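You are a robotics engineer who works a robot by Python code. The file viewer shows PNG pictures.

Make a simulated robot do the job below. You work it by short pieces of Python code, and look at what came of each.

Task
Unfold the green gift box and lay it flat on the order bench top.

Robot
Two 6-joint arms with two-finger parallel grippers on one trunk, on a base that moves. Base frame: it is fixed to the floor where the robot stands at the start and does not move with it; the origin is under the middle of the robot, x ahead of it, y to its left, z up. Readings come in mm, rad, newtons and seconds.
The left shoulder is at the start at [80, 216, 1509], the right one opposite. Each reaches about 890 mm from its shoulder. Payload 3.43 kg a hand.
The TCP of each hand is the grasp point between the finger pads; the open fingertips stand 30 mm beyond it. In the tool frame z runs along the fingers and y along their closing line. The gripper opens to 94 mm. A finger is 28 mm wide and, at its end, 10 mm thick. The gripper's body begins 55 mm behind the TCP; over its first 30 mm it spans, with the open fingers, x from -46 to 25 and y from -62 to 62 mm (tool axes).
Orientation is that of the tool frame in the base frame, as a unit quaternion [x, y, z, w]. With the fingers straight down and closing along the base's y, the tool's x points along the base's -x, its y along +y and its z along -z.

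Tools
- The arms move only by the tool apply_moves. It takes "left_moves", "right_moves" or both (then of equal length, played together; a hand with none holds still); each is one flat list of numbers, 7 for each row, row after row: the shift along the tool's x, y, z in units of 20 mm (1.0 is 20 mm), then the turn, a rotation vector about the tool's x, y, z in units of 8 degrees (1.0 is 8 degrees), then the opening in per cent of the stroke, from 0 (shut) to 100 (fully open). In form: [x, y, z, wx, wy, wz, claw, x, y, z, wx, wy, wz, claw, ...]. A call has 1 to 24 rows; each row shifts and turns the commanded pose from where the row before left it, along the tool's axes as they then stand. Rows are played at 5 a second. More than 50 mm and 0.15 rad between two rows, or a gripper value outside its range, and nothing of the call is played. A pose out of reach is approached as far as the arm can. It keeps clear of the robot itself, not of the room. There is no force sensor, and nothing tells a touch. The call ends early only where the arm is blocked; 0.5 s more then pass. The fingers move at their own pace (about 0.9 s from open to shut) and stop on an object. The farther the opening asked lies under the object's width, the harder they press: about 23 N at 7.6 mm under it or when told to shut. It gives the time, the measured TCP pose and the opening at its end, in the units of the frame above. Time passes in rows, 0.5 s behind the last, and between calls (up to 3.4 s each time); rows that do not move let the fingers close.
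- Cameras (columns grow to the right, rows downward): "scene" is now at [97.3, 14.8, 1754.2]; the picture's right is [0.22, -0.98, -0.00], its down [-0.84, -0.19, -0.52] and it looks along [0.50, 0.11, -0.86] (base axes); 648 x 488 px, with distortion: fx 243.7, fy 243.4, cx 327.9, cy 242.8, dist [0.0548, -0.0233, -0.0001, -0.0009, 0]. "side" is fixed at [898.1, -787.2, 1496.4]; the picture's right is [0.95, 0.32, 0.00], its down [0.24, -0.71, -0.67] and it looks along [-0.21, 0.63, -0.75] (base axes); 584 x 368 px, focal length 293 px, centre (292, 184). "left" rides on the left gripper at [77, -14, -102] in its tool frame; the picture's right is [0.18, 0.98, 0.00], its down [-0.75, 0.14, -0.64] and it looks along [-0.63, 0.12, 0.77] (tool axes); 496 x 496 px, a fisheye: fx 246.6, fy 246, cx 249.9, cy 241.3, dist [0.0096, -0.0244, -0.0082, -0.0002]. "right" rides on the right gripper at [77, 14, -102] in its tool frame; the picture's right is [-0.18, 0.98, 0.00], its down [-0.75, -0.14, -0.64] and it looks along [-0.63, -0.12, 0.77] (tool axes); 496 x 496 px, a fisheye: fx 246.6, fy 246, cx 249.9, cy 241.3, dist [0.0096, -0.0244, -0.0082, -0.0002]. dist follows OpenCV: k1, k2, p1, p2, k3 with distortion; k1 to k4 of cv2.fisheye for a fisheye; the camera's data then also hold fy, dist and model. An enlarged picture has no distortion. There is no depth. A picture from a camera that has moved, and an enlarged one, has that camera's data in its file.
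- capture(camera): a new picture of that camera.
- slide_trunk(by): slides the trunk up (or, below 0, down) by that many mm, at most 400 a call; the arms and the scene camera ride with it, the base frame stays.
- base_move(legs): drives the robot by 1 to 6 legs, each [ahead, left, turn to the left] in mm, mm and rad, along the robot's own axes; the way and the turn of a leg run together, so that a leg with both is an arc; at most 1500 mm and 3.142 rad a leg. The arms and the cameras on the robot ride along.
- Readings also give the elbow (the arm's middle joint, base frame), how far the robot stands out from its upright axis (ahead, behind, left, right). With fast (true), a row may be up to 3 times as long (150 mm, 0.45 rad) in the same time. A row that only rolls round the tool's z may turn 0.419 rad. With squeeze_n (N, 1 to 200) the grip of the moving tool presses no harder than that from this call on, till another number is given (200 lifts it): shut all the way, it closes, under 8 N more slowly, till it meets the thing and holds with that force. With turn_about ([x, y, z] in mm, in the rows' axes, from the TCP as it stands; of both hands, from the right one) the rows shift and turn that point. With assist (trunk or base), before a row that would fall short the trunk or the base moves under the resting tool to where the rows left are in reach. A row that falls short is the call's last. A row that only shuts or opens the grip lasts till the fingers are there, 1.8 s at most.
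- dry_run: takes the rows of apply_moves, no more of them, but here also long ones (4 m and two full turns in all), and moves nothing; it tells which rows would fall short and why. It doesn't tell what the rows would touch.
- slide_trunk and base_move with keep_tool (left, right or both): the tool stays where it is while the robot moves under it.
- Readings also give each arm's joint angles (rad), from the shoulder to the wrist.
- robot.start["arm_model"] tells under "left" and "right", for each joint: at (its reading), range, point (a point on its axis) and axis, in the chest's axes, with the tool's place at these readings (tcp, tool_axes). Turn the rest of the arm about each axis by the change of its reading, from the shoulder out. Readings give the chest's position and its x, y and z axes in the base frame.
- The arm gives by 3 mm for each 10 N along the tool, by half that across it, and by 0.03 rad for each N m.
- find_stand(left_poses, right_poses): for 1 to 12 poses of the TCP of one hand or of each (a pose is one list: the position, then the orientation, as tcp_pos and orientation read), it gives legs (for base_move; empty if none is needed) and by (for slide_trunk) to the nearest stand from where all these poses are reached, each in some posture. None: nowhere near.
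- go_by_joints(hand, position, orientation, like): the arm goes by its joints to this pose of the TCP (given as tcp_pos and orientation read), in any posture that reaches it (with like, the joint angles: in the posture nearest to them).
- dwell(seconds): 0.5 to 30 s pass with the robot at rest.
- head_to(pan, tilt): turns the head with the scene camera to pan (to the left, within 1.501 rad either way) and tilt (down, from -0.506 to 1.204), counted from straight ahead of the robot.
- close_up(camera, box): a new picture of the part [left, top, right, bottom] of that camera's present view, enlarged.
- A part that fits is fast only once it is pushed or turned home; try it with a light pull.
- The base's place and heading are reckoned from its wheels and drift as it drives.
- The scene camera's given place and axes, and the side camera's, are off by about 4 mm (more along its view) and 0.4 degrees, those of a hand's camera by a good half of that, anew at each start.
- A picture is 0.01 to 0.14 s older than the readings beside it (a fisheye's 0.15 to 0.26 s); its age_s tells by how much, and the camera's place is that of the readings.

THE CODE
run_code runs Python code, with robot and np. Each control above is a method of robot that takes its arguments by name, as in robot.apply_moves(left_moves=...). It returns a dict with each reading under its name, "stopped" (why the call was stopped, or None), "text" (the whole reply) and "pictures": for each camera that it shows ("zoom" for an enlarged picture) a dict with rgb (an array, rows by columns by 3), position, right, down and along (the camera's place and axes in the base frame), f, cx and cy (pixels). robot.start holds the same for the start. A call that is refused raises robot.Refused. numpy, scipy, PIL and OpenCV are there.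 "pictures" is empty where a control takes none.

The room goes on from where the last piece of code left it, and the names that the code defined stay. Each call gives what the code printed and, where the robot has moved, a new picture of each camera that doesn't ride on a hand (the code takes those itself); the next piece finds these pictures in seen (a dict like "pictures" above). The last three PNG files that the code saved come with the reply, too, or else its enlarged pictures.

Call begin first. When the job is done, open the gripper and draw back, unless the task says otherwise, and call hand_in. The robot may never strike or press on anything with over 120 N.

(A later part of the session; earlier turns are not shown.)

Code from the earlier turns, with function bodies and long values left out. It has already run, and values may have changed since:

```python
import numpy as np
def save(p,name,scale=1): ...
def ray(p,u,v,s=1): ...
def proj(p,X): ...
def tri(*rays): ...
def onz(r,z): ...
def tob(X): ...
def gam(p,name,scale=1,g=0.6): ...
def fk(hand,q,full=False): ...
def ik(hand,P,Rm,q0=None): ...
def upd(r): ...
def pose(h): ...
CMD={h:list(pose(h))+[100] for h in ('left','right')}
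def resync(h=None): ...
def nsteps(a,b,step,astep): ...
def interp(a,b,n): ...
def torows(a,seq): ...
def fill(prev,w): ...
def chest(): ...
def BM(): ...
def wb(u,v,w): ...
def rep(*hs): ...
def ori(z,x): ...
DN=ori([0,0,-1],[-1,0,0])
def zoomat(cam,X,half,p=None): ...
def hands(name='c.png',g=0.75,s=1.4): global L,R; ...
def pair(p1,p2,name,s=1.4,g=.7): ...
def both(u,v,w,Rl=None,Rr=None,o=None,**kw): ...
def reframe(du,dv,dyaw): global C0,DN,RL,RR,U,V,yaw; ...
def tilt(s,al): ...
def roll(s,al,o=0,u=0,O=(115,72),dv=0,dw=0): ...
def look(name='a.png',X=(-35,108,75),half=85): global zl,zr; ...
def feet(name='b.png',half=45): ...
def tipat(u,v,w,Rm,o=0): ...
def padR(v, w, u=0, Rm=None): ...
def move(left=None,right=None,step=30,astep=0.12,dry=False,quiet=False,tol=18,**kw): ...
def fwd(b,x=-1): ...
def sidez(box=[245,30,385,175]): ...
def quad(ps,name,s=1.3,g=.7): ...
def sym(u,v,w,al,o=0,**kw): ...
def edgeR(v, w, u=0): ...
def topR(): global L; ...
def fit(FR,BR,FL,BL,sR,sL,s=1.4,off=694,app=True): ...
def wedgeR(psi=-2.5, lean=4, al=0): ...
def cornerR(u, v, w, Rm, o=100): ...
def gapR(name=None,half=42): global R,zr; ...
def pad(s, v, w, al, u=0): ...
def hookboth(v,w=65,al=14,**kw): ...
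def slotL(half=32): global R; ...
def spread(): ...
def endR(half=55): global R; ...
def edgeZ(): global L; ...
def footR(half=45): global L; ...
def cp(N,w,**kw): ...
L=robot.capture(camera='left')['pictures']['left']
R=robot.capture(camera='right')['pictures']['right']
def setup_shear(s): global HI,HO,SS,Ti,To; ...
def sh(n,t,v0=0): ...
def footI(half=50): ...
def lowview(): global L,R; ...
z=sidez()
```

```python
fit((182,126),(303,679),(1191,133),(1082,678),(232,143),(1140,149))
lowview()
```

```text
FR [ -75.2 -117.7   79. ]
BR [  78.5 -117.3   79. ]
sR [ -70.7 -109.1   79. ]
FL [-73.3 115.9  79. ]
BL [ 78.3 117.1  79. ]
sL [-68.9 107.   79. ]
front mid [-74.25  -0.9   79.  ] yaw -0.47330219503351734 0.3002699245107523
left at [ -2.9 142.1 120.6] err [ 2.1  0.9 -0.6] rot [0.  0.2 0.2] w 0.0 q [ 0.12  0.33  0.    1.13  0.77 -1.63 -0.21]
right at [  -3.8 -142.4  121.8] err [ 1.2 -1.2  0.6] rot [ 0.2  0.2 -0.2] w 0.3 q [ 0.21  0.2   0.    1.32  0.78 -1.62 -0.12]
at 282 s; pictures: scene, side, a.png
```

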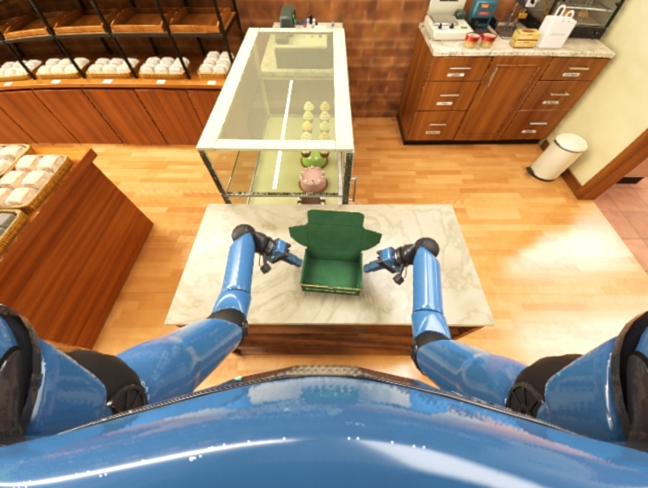

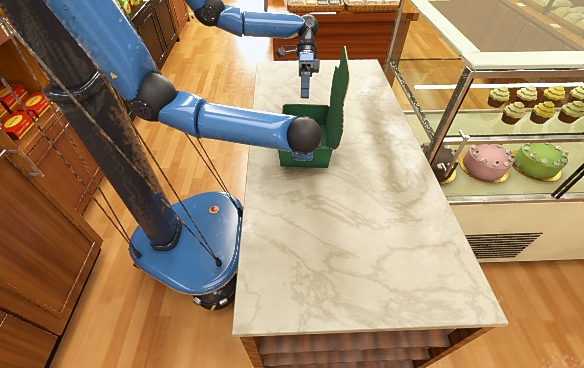

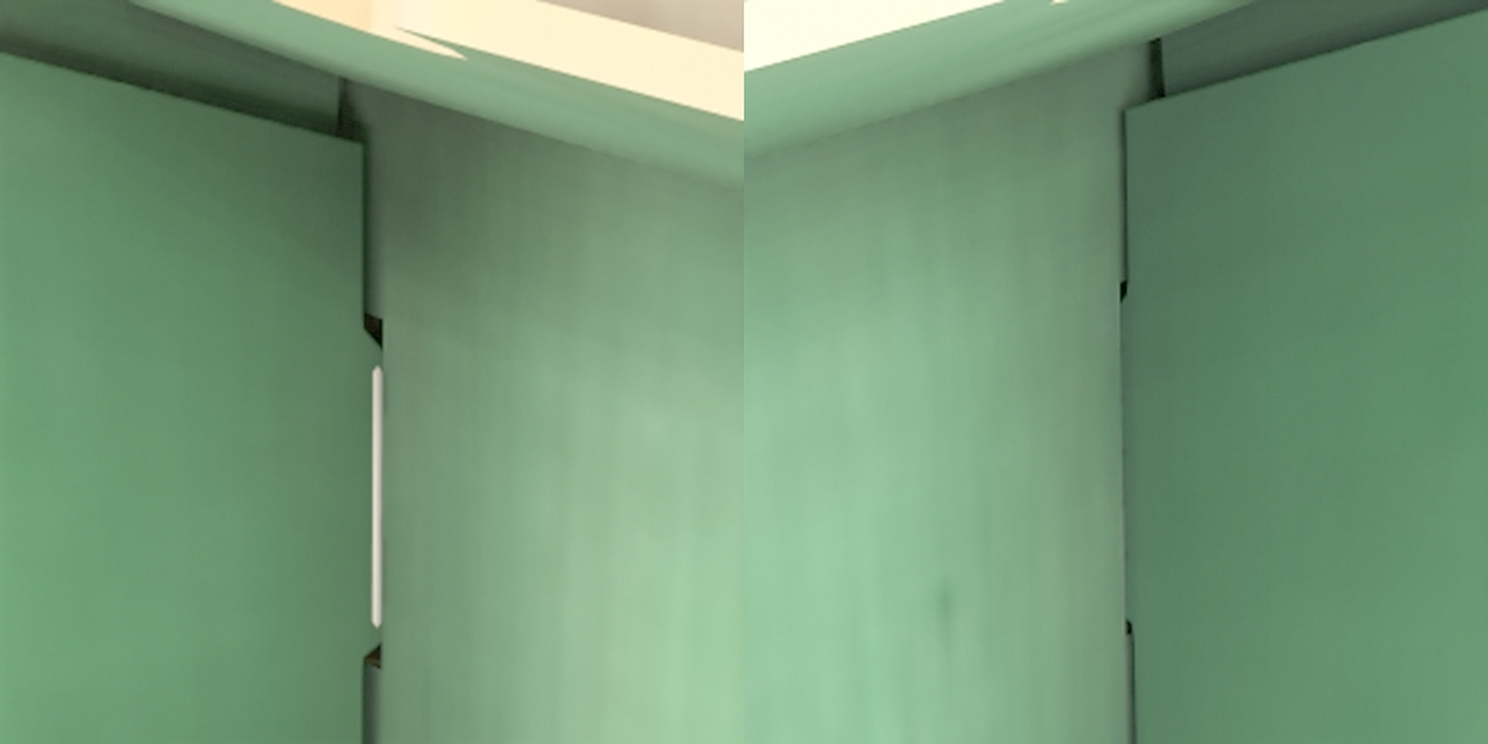

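```python
def feet2(X=(-40,103,4),half=16):
    global L,R
    L=robot.capture(camera='left')['pictures']['left'];R=robot.capture(camera='right')['pictures']['right']
    return zoomat('left',wb(X[0],-X[1],X[2]),half,L),zoomat('right',wb(*X),half,R)
def strip(ps,name,s=1.0,g=.55,crop=None):
    ims=[p['rgb'] if crop is None else p['rgb'][:,crop[0]:crop[1]] for p in ps]
    gam({'rgb':np.hstack(ims)},name,s,g)
sym(0,135,85,45,quiet=True)
sym(0,124,66,45,step=8)
F=[feet2()]
for N in (15,35):
    sym(0,120.4-0.3*N,65,45,step=1.5,tol=35)
    F.append(feet2())
strip([f[0] for f in F],'a.png',1.0);strip([f[1] for f in F],'b.png',1.0)
hands()
```

```text
left at [  1.  144.8  87.4] err [ 1.  -0.5  0.2] rot [0.  0.2 0.2] w 0.0 q [ 0.12  0.38  0.    0.94  0.77 -1.54 -0.31]
right at [  -1.1 -146.9   88.2] err [-1.1 -1.7  1. ] rot [ 0.1  0.3 -0.2] w 0.3 q [ 0.21  0.24  0.    1.15  0.78 -1.54 -0.22]
left at [  1.3 141.3  87.7] err [1.3 4.1 1.5] rot [0.1 0.1 0.2] w 0.0 q [ 0.11  0.38  0.    0.94  0.76 -1.53 -0.3 ]
right at [-1.000e-01 -1.408e+02  8.570e+01] err [-0.1 -3.7 -0.5] rot [-0.3  0.4 -0.3] w 0.3 q [ 0.2   0.24  0.    1.15  0.77 -1.53 -0.2 ]
left at [  0.6 139.7  86.5] err [0.6 8.6 0.3] rot [0.7 0.  0.5] w 0.0 q [ 0.11  0.38  0.    0.96  0.76 -1.52 -0.29]
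right at [   0.5 -140.    88. ] err [ 0.5 -8.9  1.8] rot [-0.7  0.3 -0.5] w 0.3 q [ 0.19  0.24  0.    1.16  0.77 -1.52 -0.19]
at 287 s; pictures: scene, side, a.png, b.png, c.png
```

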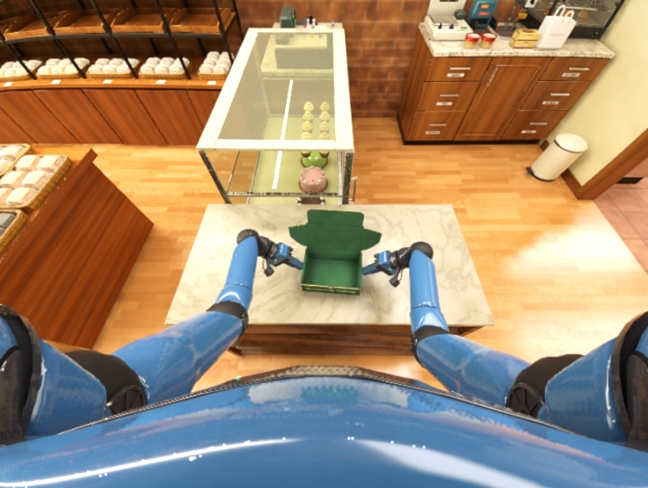

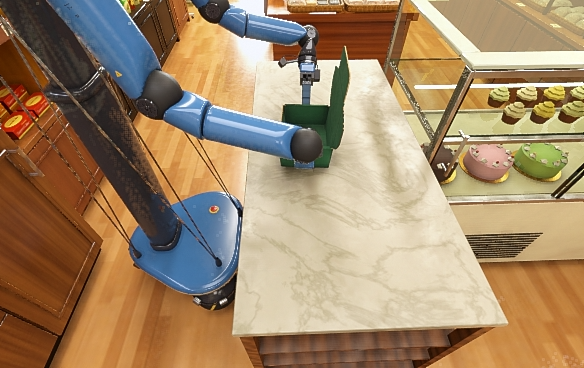

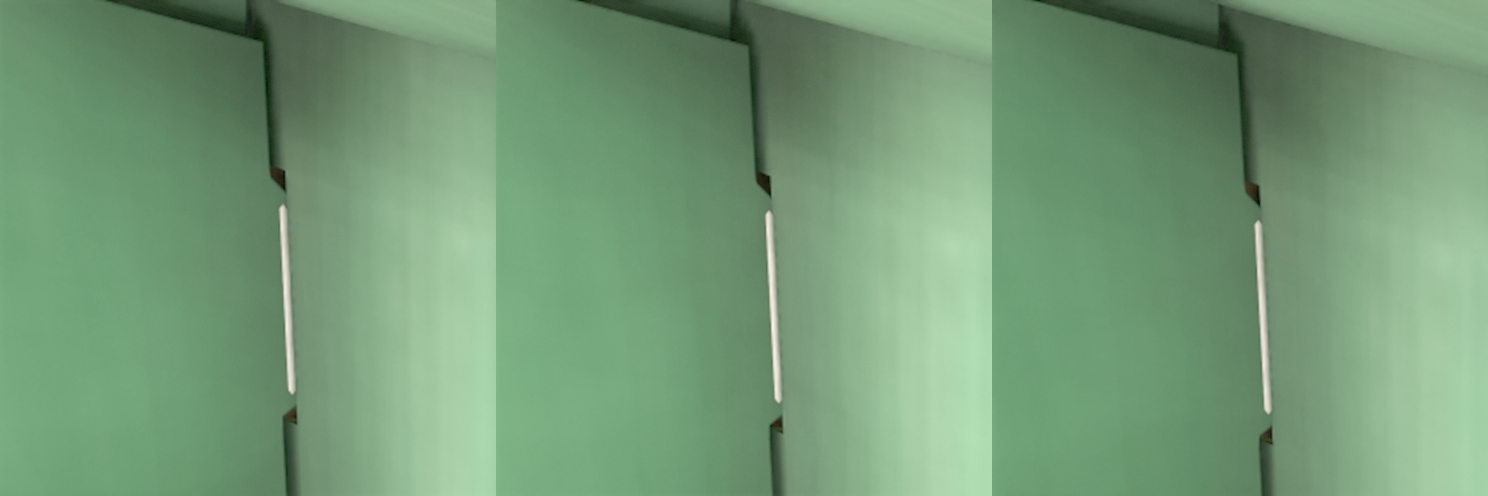

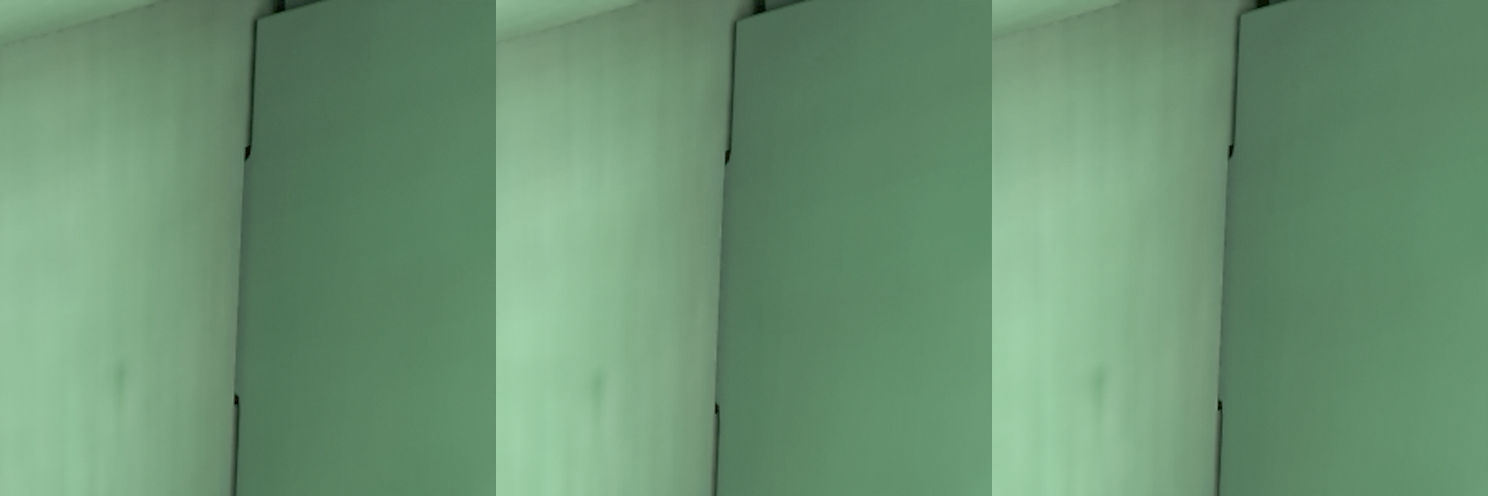

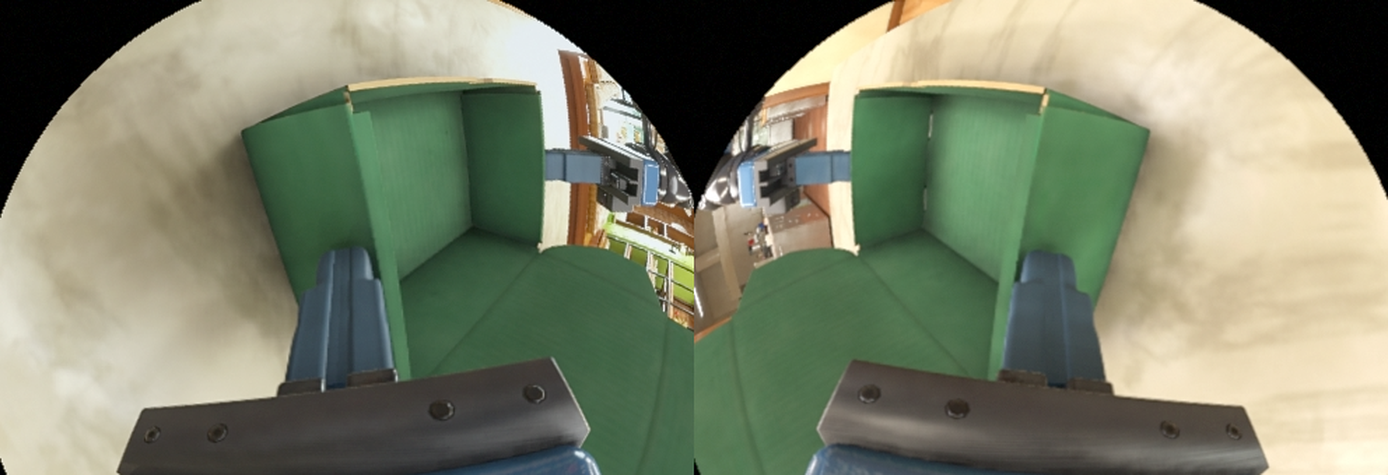

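```python
F=[F[-1]]
for N in (55,75):
    sym(0,120.4-0.3*N,65,45,step=1.5,tol=35)
    F.append(feet2())
strip([f[0] for f in F],'a.png',1.0);strip([f[1] for f in F],'b.png',1.0)
look('c.png',X=(-72,110,76),half=25)
```

```text
left at [  2.3 139.2  87. ] err [ 2.3 14.1  0.8] rot [ 1.5 -0.   0.6] w 0.0 q [ 0.1   0.37  0.    0.97  0.75 -1.52 -0.28]
right at [   1.1 -137.3   87.1] err [  1.1 -12.2   0.9] rot [-1.2  0.3 -0.5] w 0.3 q [ 0.18  0.23  0.    1.17  0.76 -1.52 -0.18]
left at [  3.7 136.7  90.4] err [ 3.7 17.6  4.2] rot [ 2.  -0.   0.8] w 0.0 q [ 0.1   0.37  0.    0.98  0.74 -1.52 -0.27]
right at [   1.2 -136.1   87.8] err [  1.2 -17.    1.6] rot [-1.9  0.2 -0.7] w 0.3 q [ 0.18  0.23  0.    1.18  0.75 -1.52 -0.17]
at 289 s; pictures: scene, side, a.png, b.png, c.png
```

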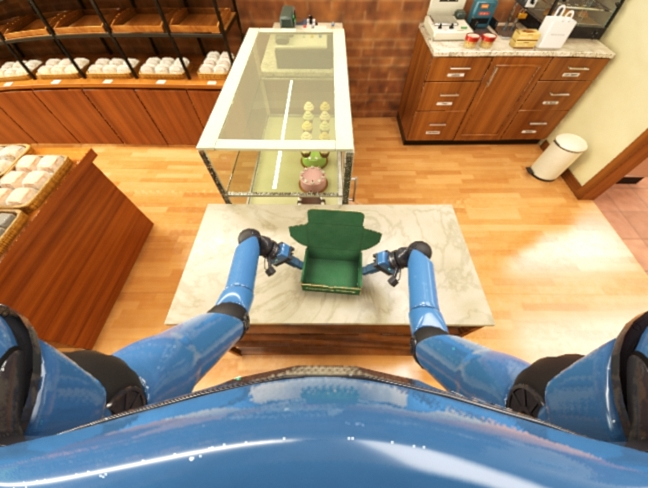

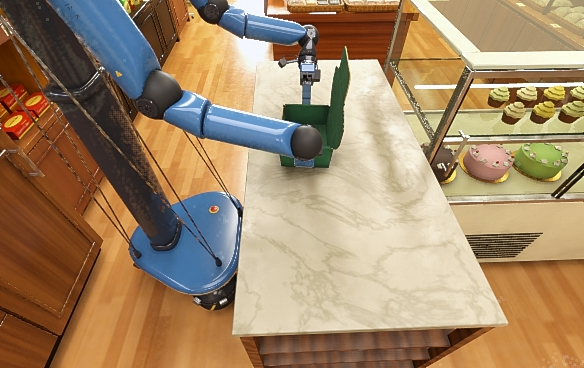

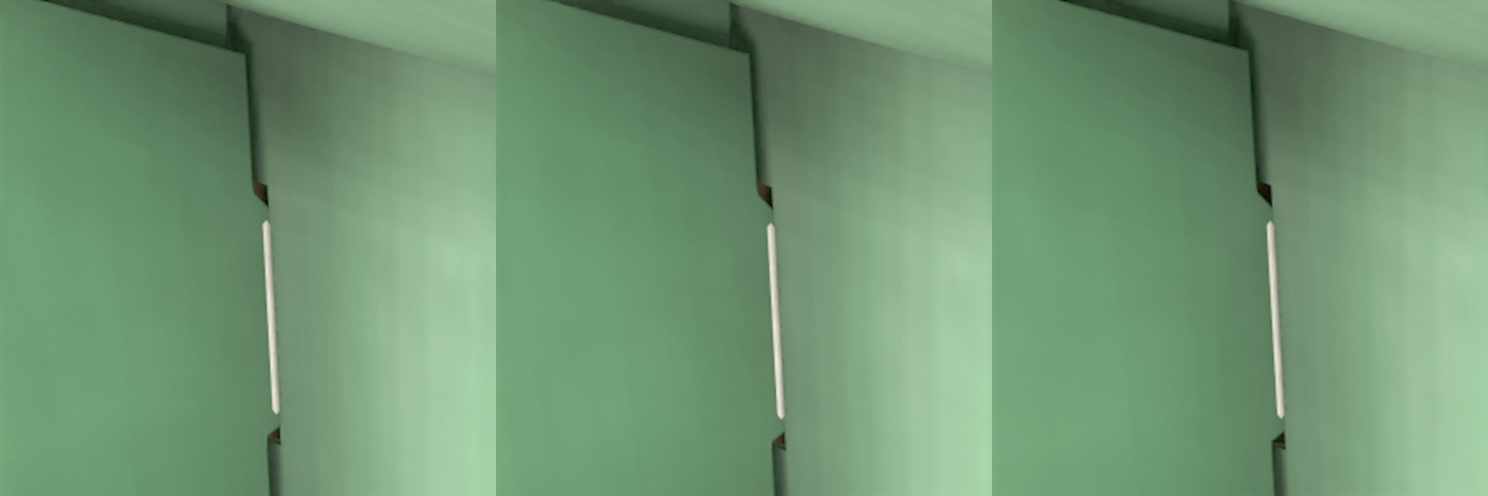

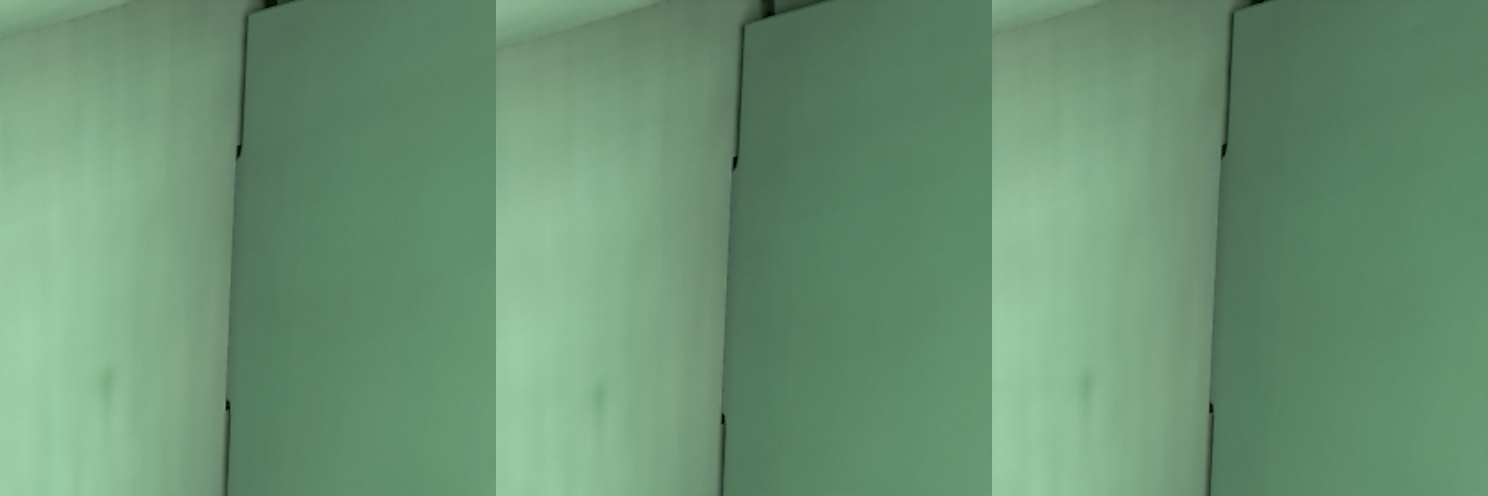

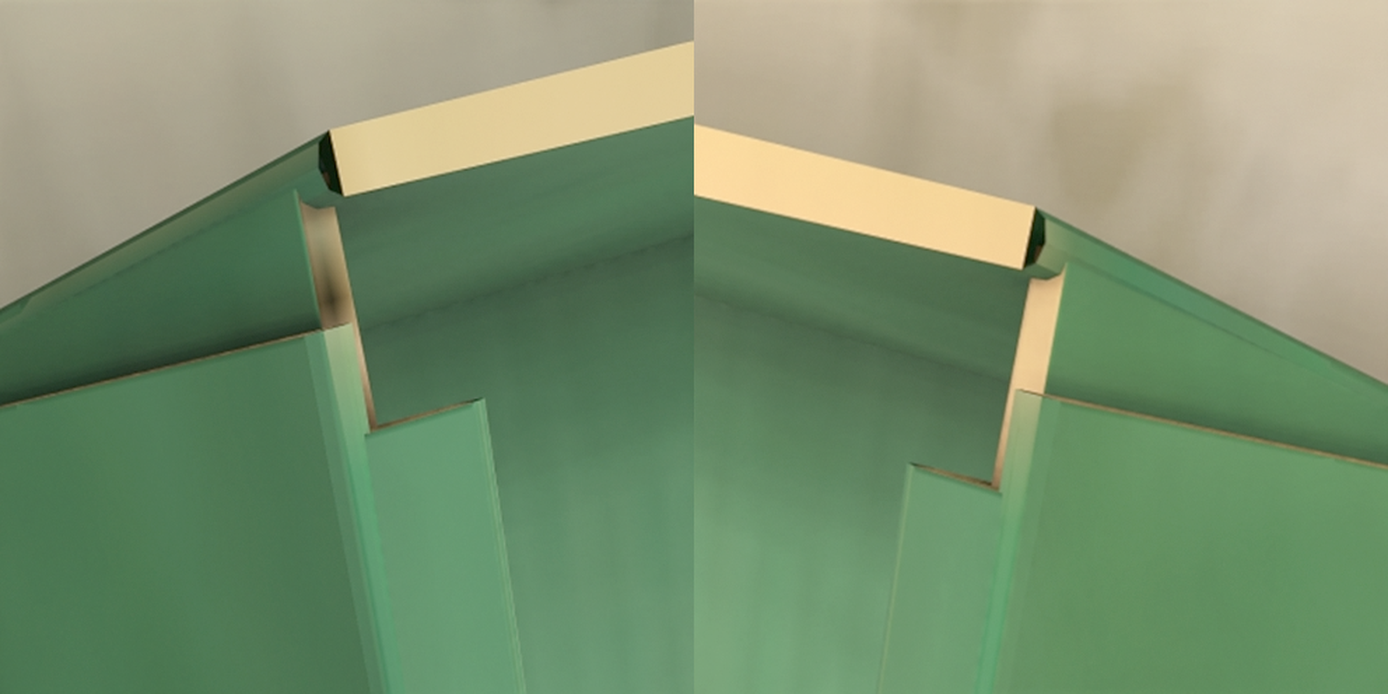

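```python
sym(0,124,65,45,step=3,tol=35,quiet=True)
sym(0,135,100,45,quiet=True)
move(left=[(wb(-15,115,135),DN,50)],right=[(wb(-15,-115,135),DN,50)])
look('a.png',X=(-10,100,70),half=95)
```

```text
left at [-13.3 116.  135.3] err [1.7 1.  0.3] rot [0.2 0.1 0.2] w 46.7 q [-0.26  0.27  0.    1.45 -0.   -1.72  0.18]
right at [ -14.6 -115.9  134.8] err [ 0.4 -0.9 -0.2] rot [-0.1  0.5 -0.2] w 46.7 q [-0.2   0.2   0.    1.54  0.   -1.75  0.28]
at 294 s; pictures: scene, side, c.png, a.png
```

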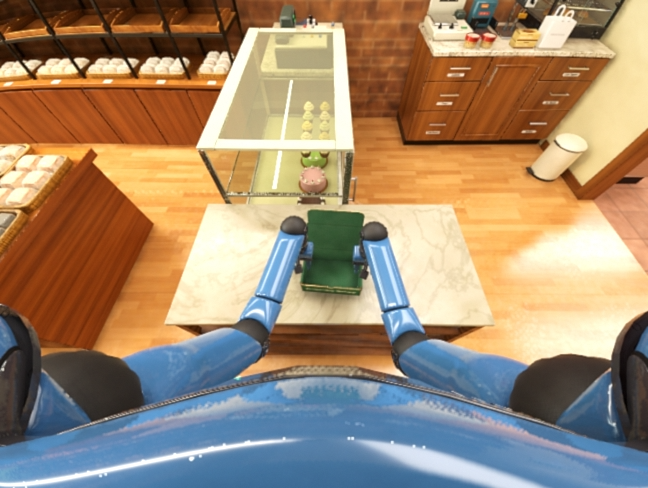

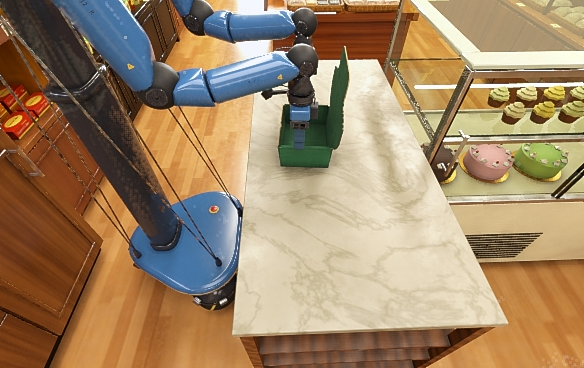

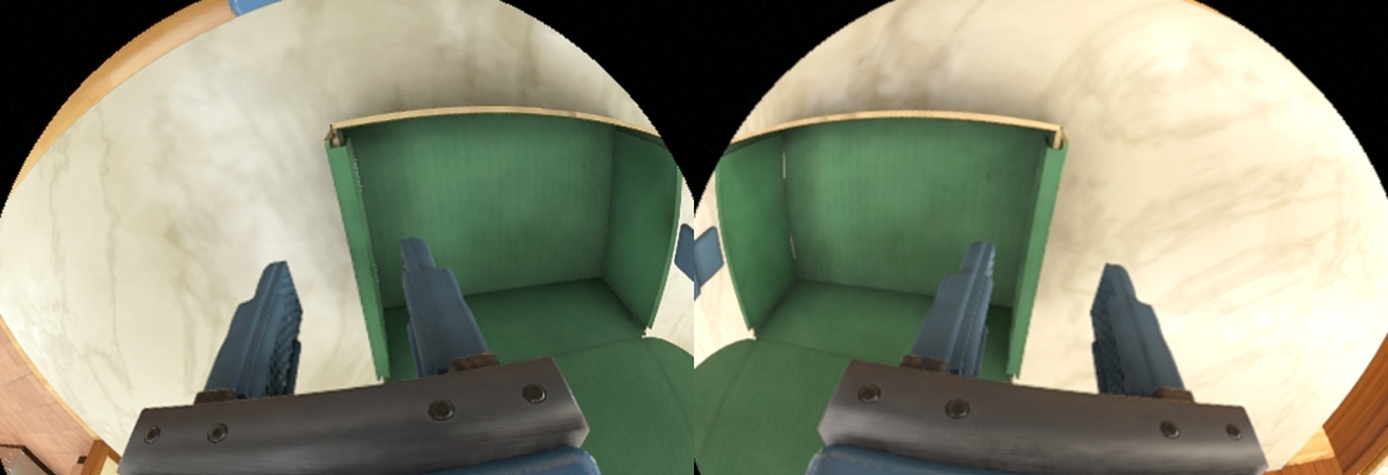

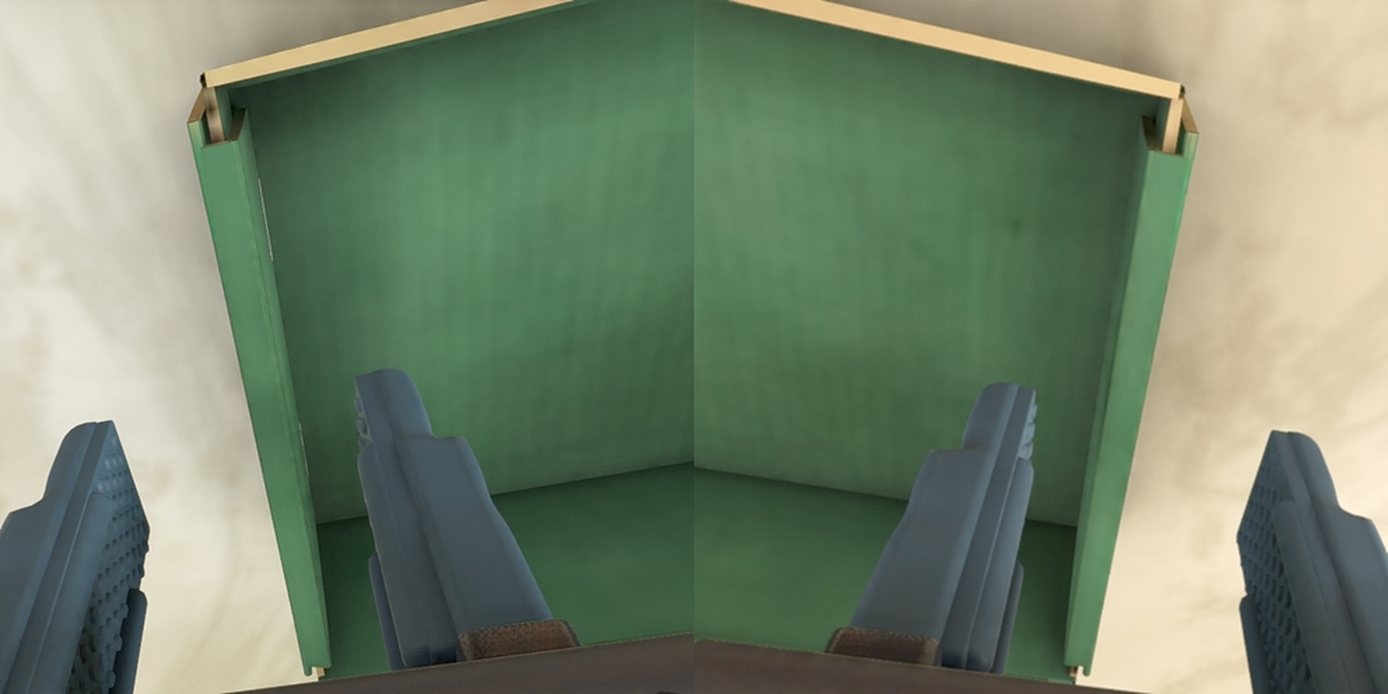

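```python
fit((188,122),(305,676),(1199,133),(1089,677),(235,140),(1148,150))
TR=tilt(-1,4);TL=tilt(1,15)
move(left=[tipat(-5,20,110,TL)],right=[padR(-96,100)],quiet=True)
move(left=[tipat(2,-35,12,TL)],right=[padR(-97,74.5)],step=12)
move(left=[tipat(2,-35,3-0.3*20,TL)],right=[padR(-101,74.5)],step=3)
F=[footR(22)]
e=endR(40)
pair(e,F[0],'a.png',1.4,.6)
```

```text
FR [ -75.3 -116.8   79. ]
BR [  77.7 -116.1   79. ]
sR [ -70.8 -108.8   79. ]
FL [-74.6 117.7  79. ]
BL [ 78.2 118.3  79. ]
sL [-70.  108.7  79. ]
front mid [-74.95   0.45  79.  ] yaw -0.17437792098203306 0.24357117289553934
left at [  4.1 -27.3  41. ] err [ 2.1 -0.1  0. ] rot [-0.2  0.3  0.2] w 0.0 q [-0.43  0.47  0.    0.82  0.26 -1.22  0.27]
right at [   0.3 -147.   101.9] err [ 0.3 -1.   0.8] rot [ 0.1  0.5 -0.2] w 93.3 q [-0.09  0.22  0.    1.42  0.07 -1.63  0.18]
left at [  4.3 -27.3  32.9] err [ 2.3 -0.1  6.9] rot [-0.2  0.3  0.2] w 0.0 q [-0.43  0.49  0.    0.75  0.27 -1.17  0.26]
right at [   1.2 -150.1  100.7] err [ 1.2 -0.2 -0.4] rot [ 0.1  0.3 -0.2] w 93.3 q [-0.08  0.22  0.    1.41  0.07 -1.63  0.17]
at 300 s; pictures: scene, side, a.png
```

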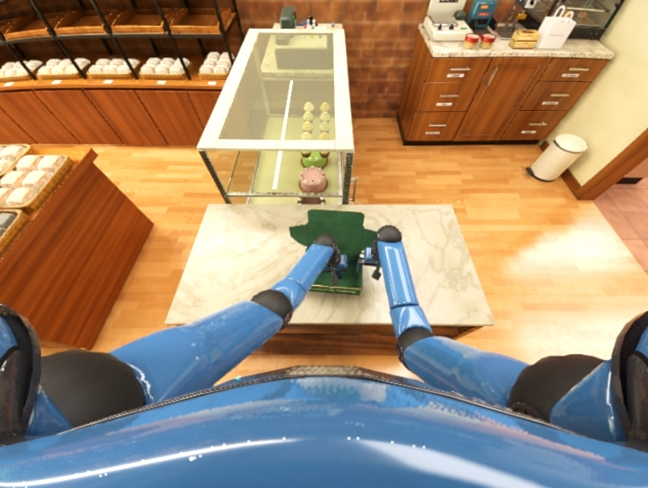

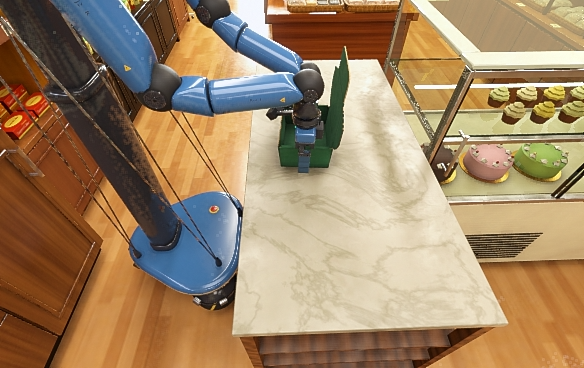

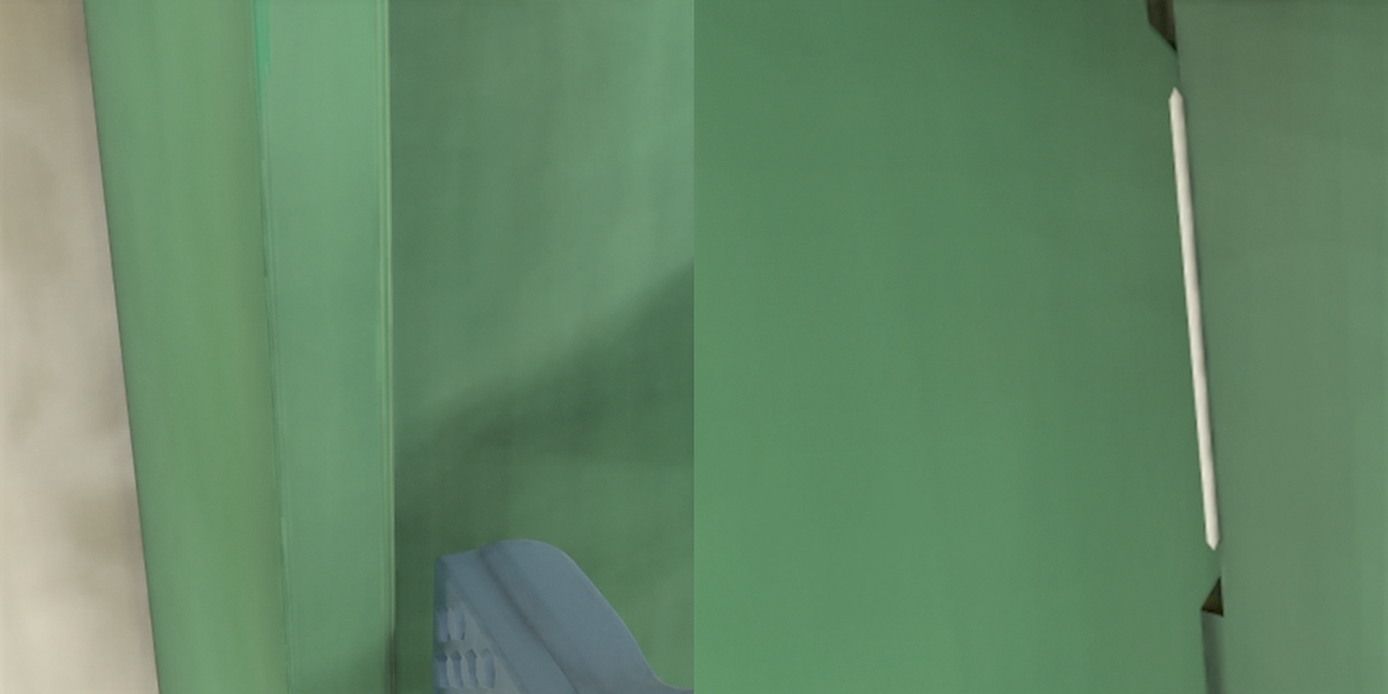

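```python
def footR2(half=26):
    global L
    L=robot.capture(camera='left')['pictures']['left']
    return zoomat('left',wb(-41,-103,4),half,L)
def cpt(N,T,w0=74.5,**kw): cp(N,w0+0.3*T,**kw)
F=[footR2()]
cpt(25,0);cpt(45,10);F.append(footR2())
cpt(45,27);F.append(footR2())
strip(F,'a.png',1.0)
gam(endR(40),'b.png',1.3,.7)
```

```text
left at [  4.4 -27.3  32.9] err [ 2.4 -5.5 11. ] rot [-1.3  0.2 -0.1] w 0.0 q [-0.42  0.5   0.    0.73  0.3  -1.16  0.23]
right at [   0.4 -155.3  100.7] err [ 0.4  5.7 -0.4] rot [ 0.9  0.3 -0.2] w 94.2 q [-0.06  0.21  0.    1.42  0.08 -1.62  0.15]
left at [  5.7 -26.9  30.6] err [ 3.7 -9.6 15.3] rot [-2.3 -0.1 -0.2] w 0.0 q [-0.41  0.51  0.    0.71  0.31 -1.14  0.21]
right at [   0.4 -157.5  102.1] err [ 0.4  9.5 -2. ] rot [ 1.   0.  -0.6] w 94.2 q [-0.05  0.21  0.    1.42  0.09 -1.62  0.15]
left at [  7.4 -25.2  32.2] err [ 5.4 -7.9 16.9] rot [-2.4 -0.2 -0.3] w 0.0 q [-0.41  0.51  0.    0.71  0.32 -1.14  0.21]
right at [  -0.9 -158.1  105.4] err [-0.9  8.9 -3.8] rot [ 0.7 -0.1 -0.7] w 94.2 q [-0.06  0.21  0.    1.44  0.08 -1.64  0.15]
at 304 s; pictures: scene, side, a.png, b.png
```

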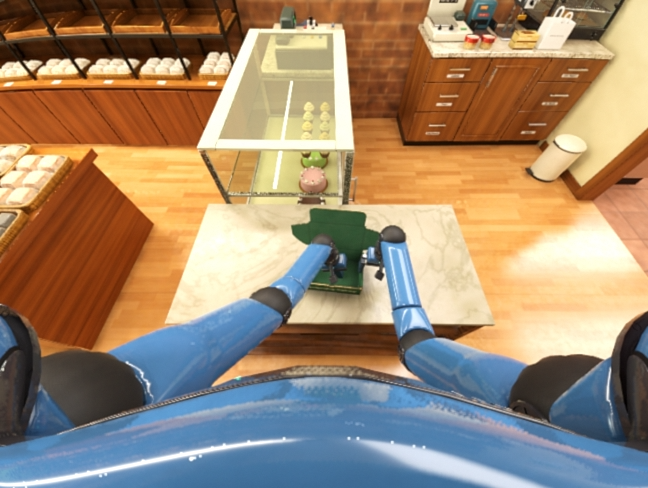

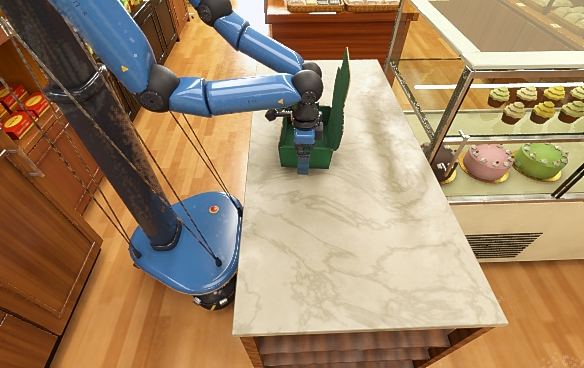

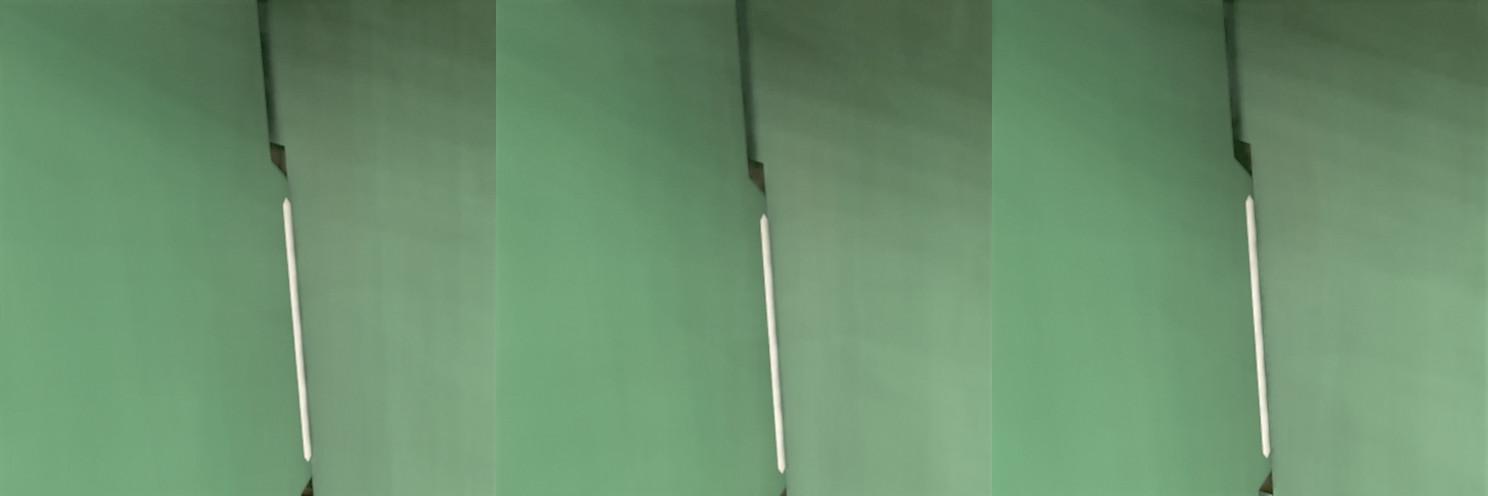

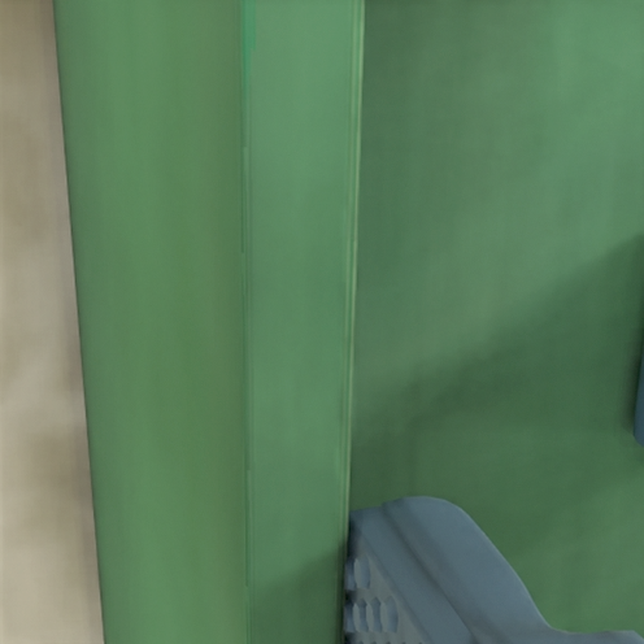

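```python
hands()
gam(sidez([265,105,345,175]),'a.png',1.5,.8)
p=zoomat('left',wb(0,-104,78),45,L); gam(p,'b.png',1.5,.7)
for w in (70,74,78,82): print(w,proj(p,wb(-14,-104,w)))
```

```text
70 [[323.56371348 155.56466873]]
74 [[296.46133265 166.65597741]]
78 [[267.50018344 178.50796369]]
82 [[236.48225529 191.20166089]]
at 304 s; pictures: c.png, a.png, b.png
```

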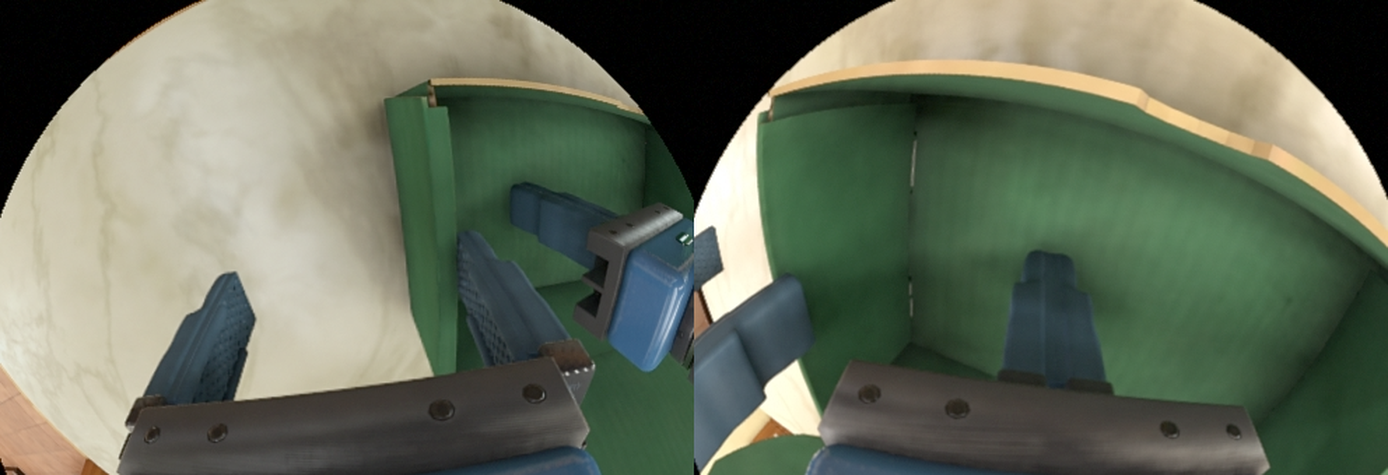

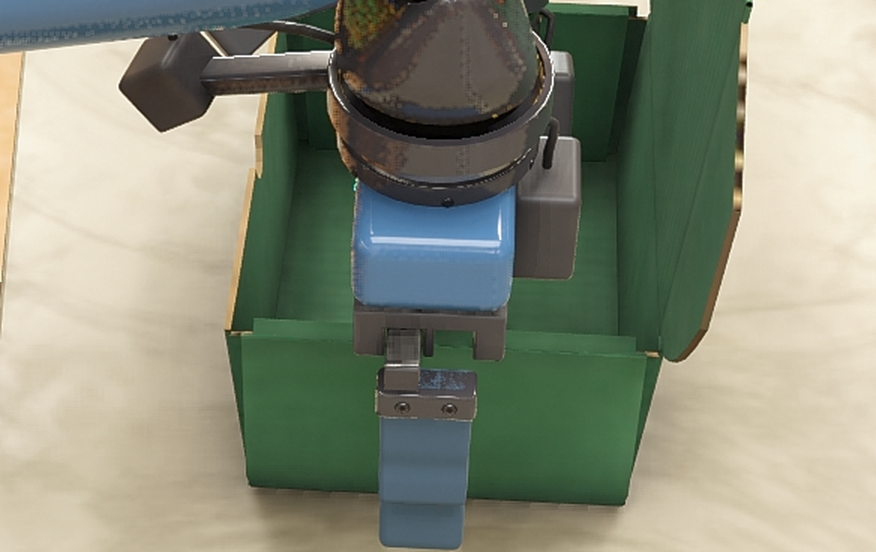

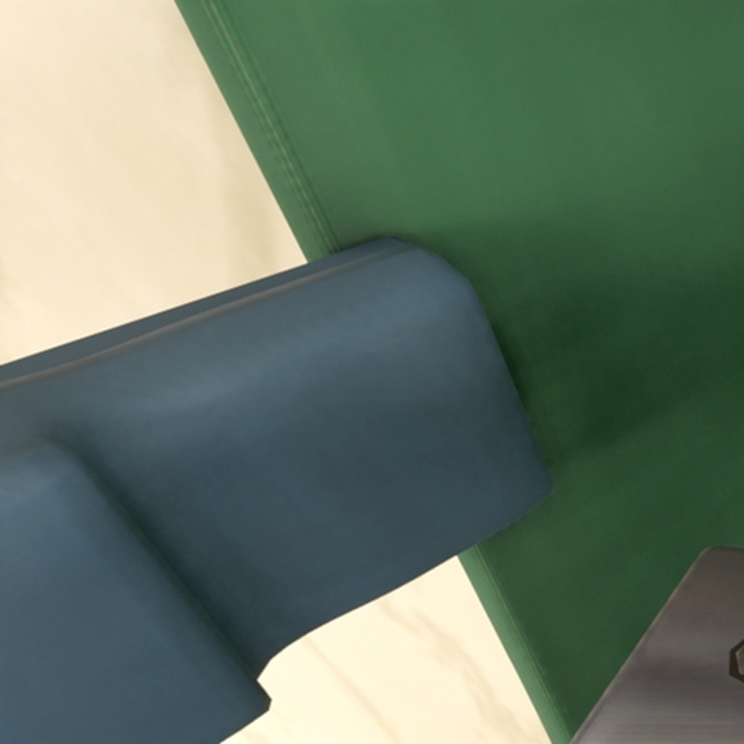

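```python
def errs():
    return np.concatenate([BM().T@(pose(h)[0]-CMD[h][0]) for h in ('left','right')]).round(1)
for i in range(4):
    upd(robot.dwell(seconds=0.5)); print(errs())
L=robot.capture(camera='left')['pictures']['left']
p2=zoomat('left',wb(0,-104,78),45,L); pair(p,p2,'b.png',1.4,.7)
```

```text
[ 4.8 -8.2 16.7 -1.  -4.9  1. ]
[ 4.8 -8.  16.7 -0.9 -4.1  1.3]
[ 4.9 -7.9 16.7 -0.8 -3.7  1.5]
[ 4.9 -7.9 16.7 -0.7 -3.6  1.5]
at 306 s; pictures: scene, side, b.png
```

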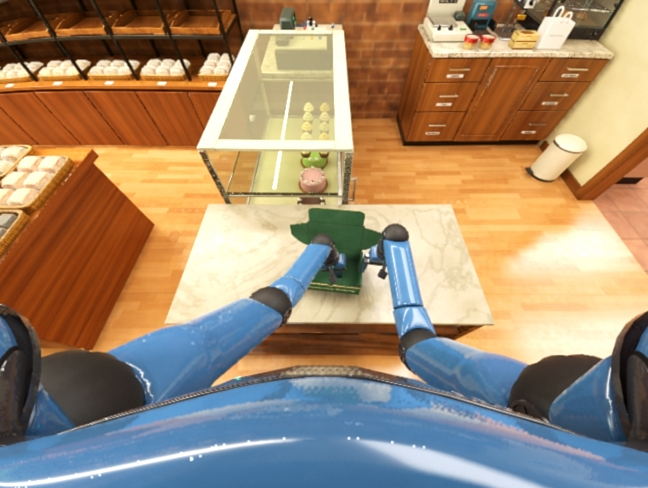

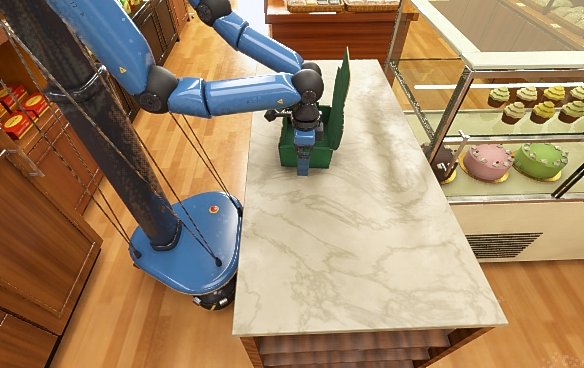

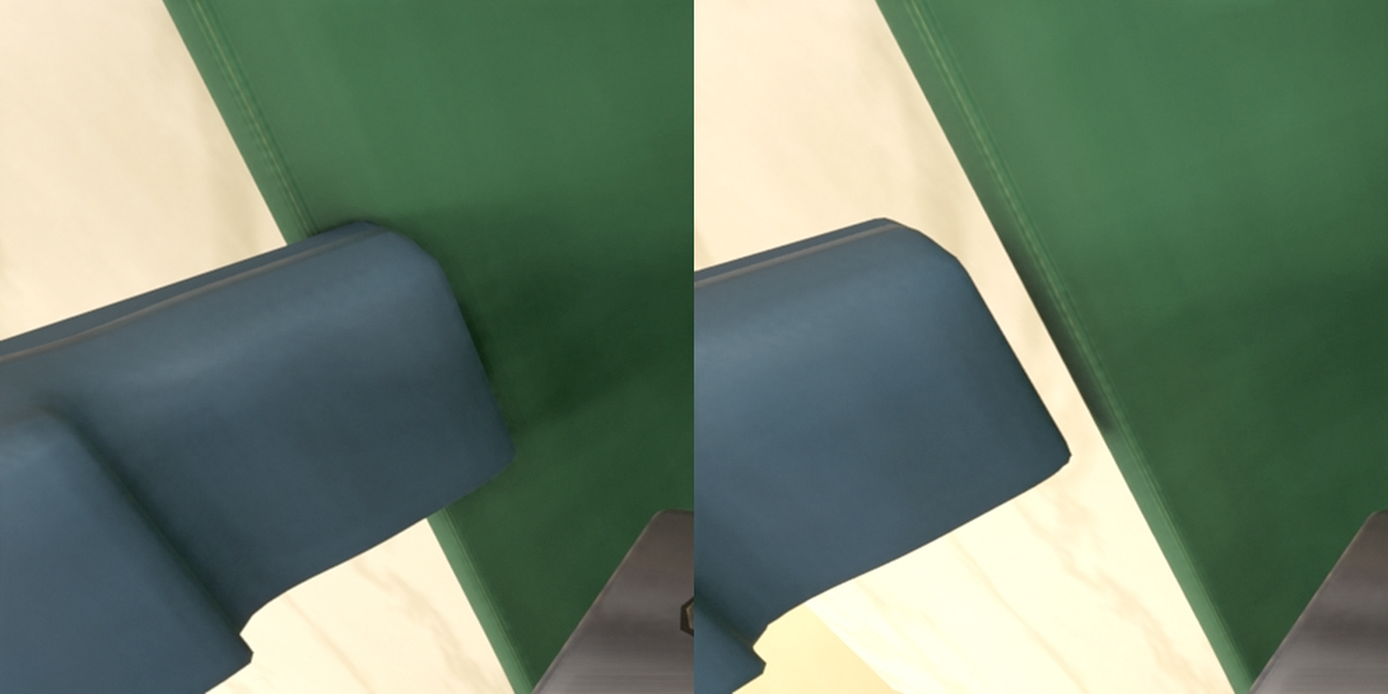

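```python
move(left=[tipat(2,-35,3-0.3*15,TL)],step=3,tol=32); print(errs())
move(right=[padR(-112,95)],step=5); print(errs())
move(right=[padR(-97,95)],step=5); print(errs())
upd(robot.dwell(seconds=1.0)); print(errs())
F.append(footR2()); strip([F[0],F[2],F[3]],'a.png',1.0)
hands()
```

```text
left at [  7.1 -25.6  33.8] err [5.1 1.6 6.3] rot [-0.1 -0.2 -0.1] w 0.0 q [-0.43  0.5   0.    0.75  0.27 -1.16  0.25]
[ 5.1  1.6  6.3  2.8 -0.4  2.3]
right at [  -0.  -162.3  122.7] err [-0.  -1.3  1.1] rot [ 0.1  0.4 -0.2] w 93.5 q [-0.05  0.21  0.    1.49  0.07 -1.7   0.15]
[ 5.   1.4  6.2 -0.  -1.3  1.1]
right at [   0.9 -148.2  122.6] err [ 0.9 -2.2  1. ] rot [-0.   0.4 -0.2] w 93.5 q [-0.09  0.22  0.    1.48  0.07 -1.7   0.18]
[ 5.   1.4  6.2  0.9 -2.2  1. ]
[ 4.9  1.4  6.2  1.3 -1.5 -0.4]
at 312 s; pictures: scene, side, a.png, c.png
```

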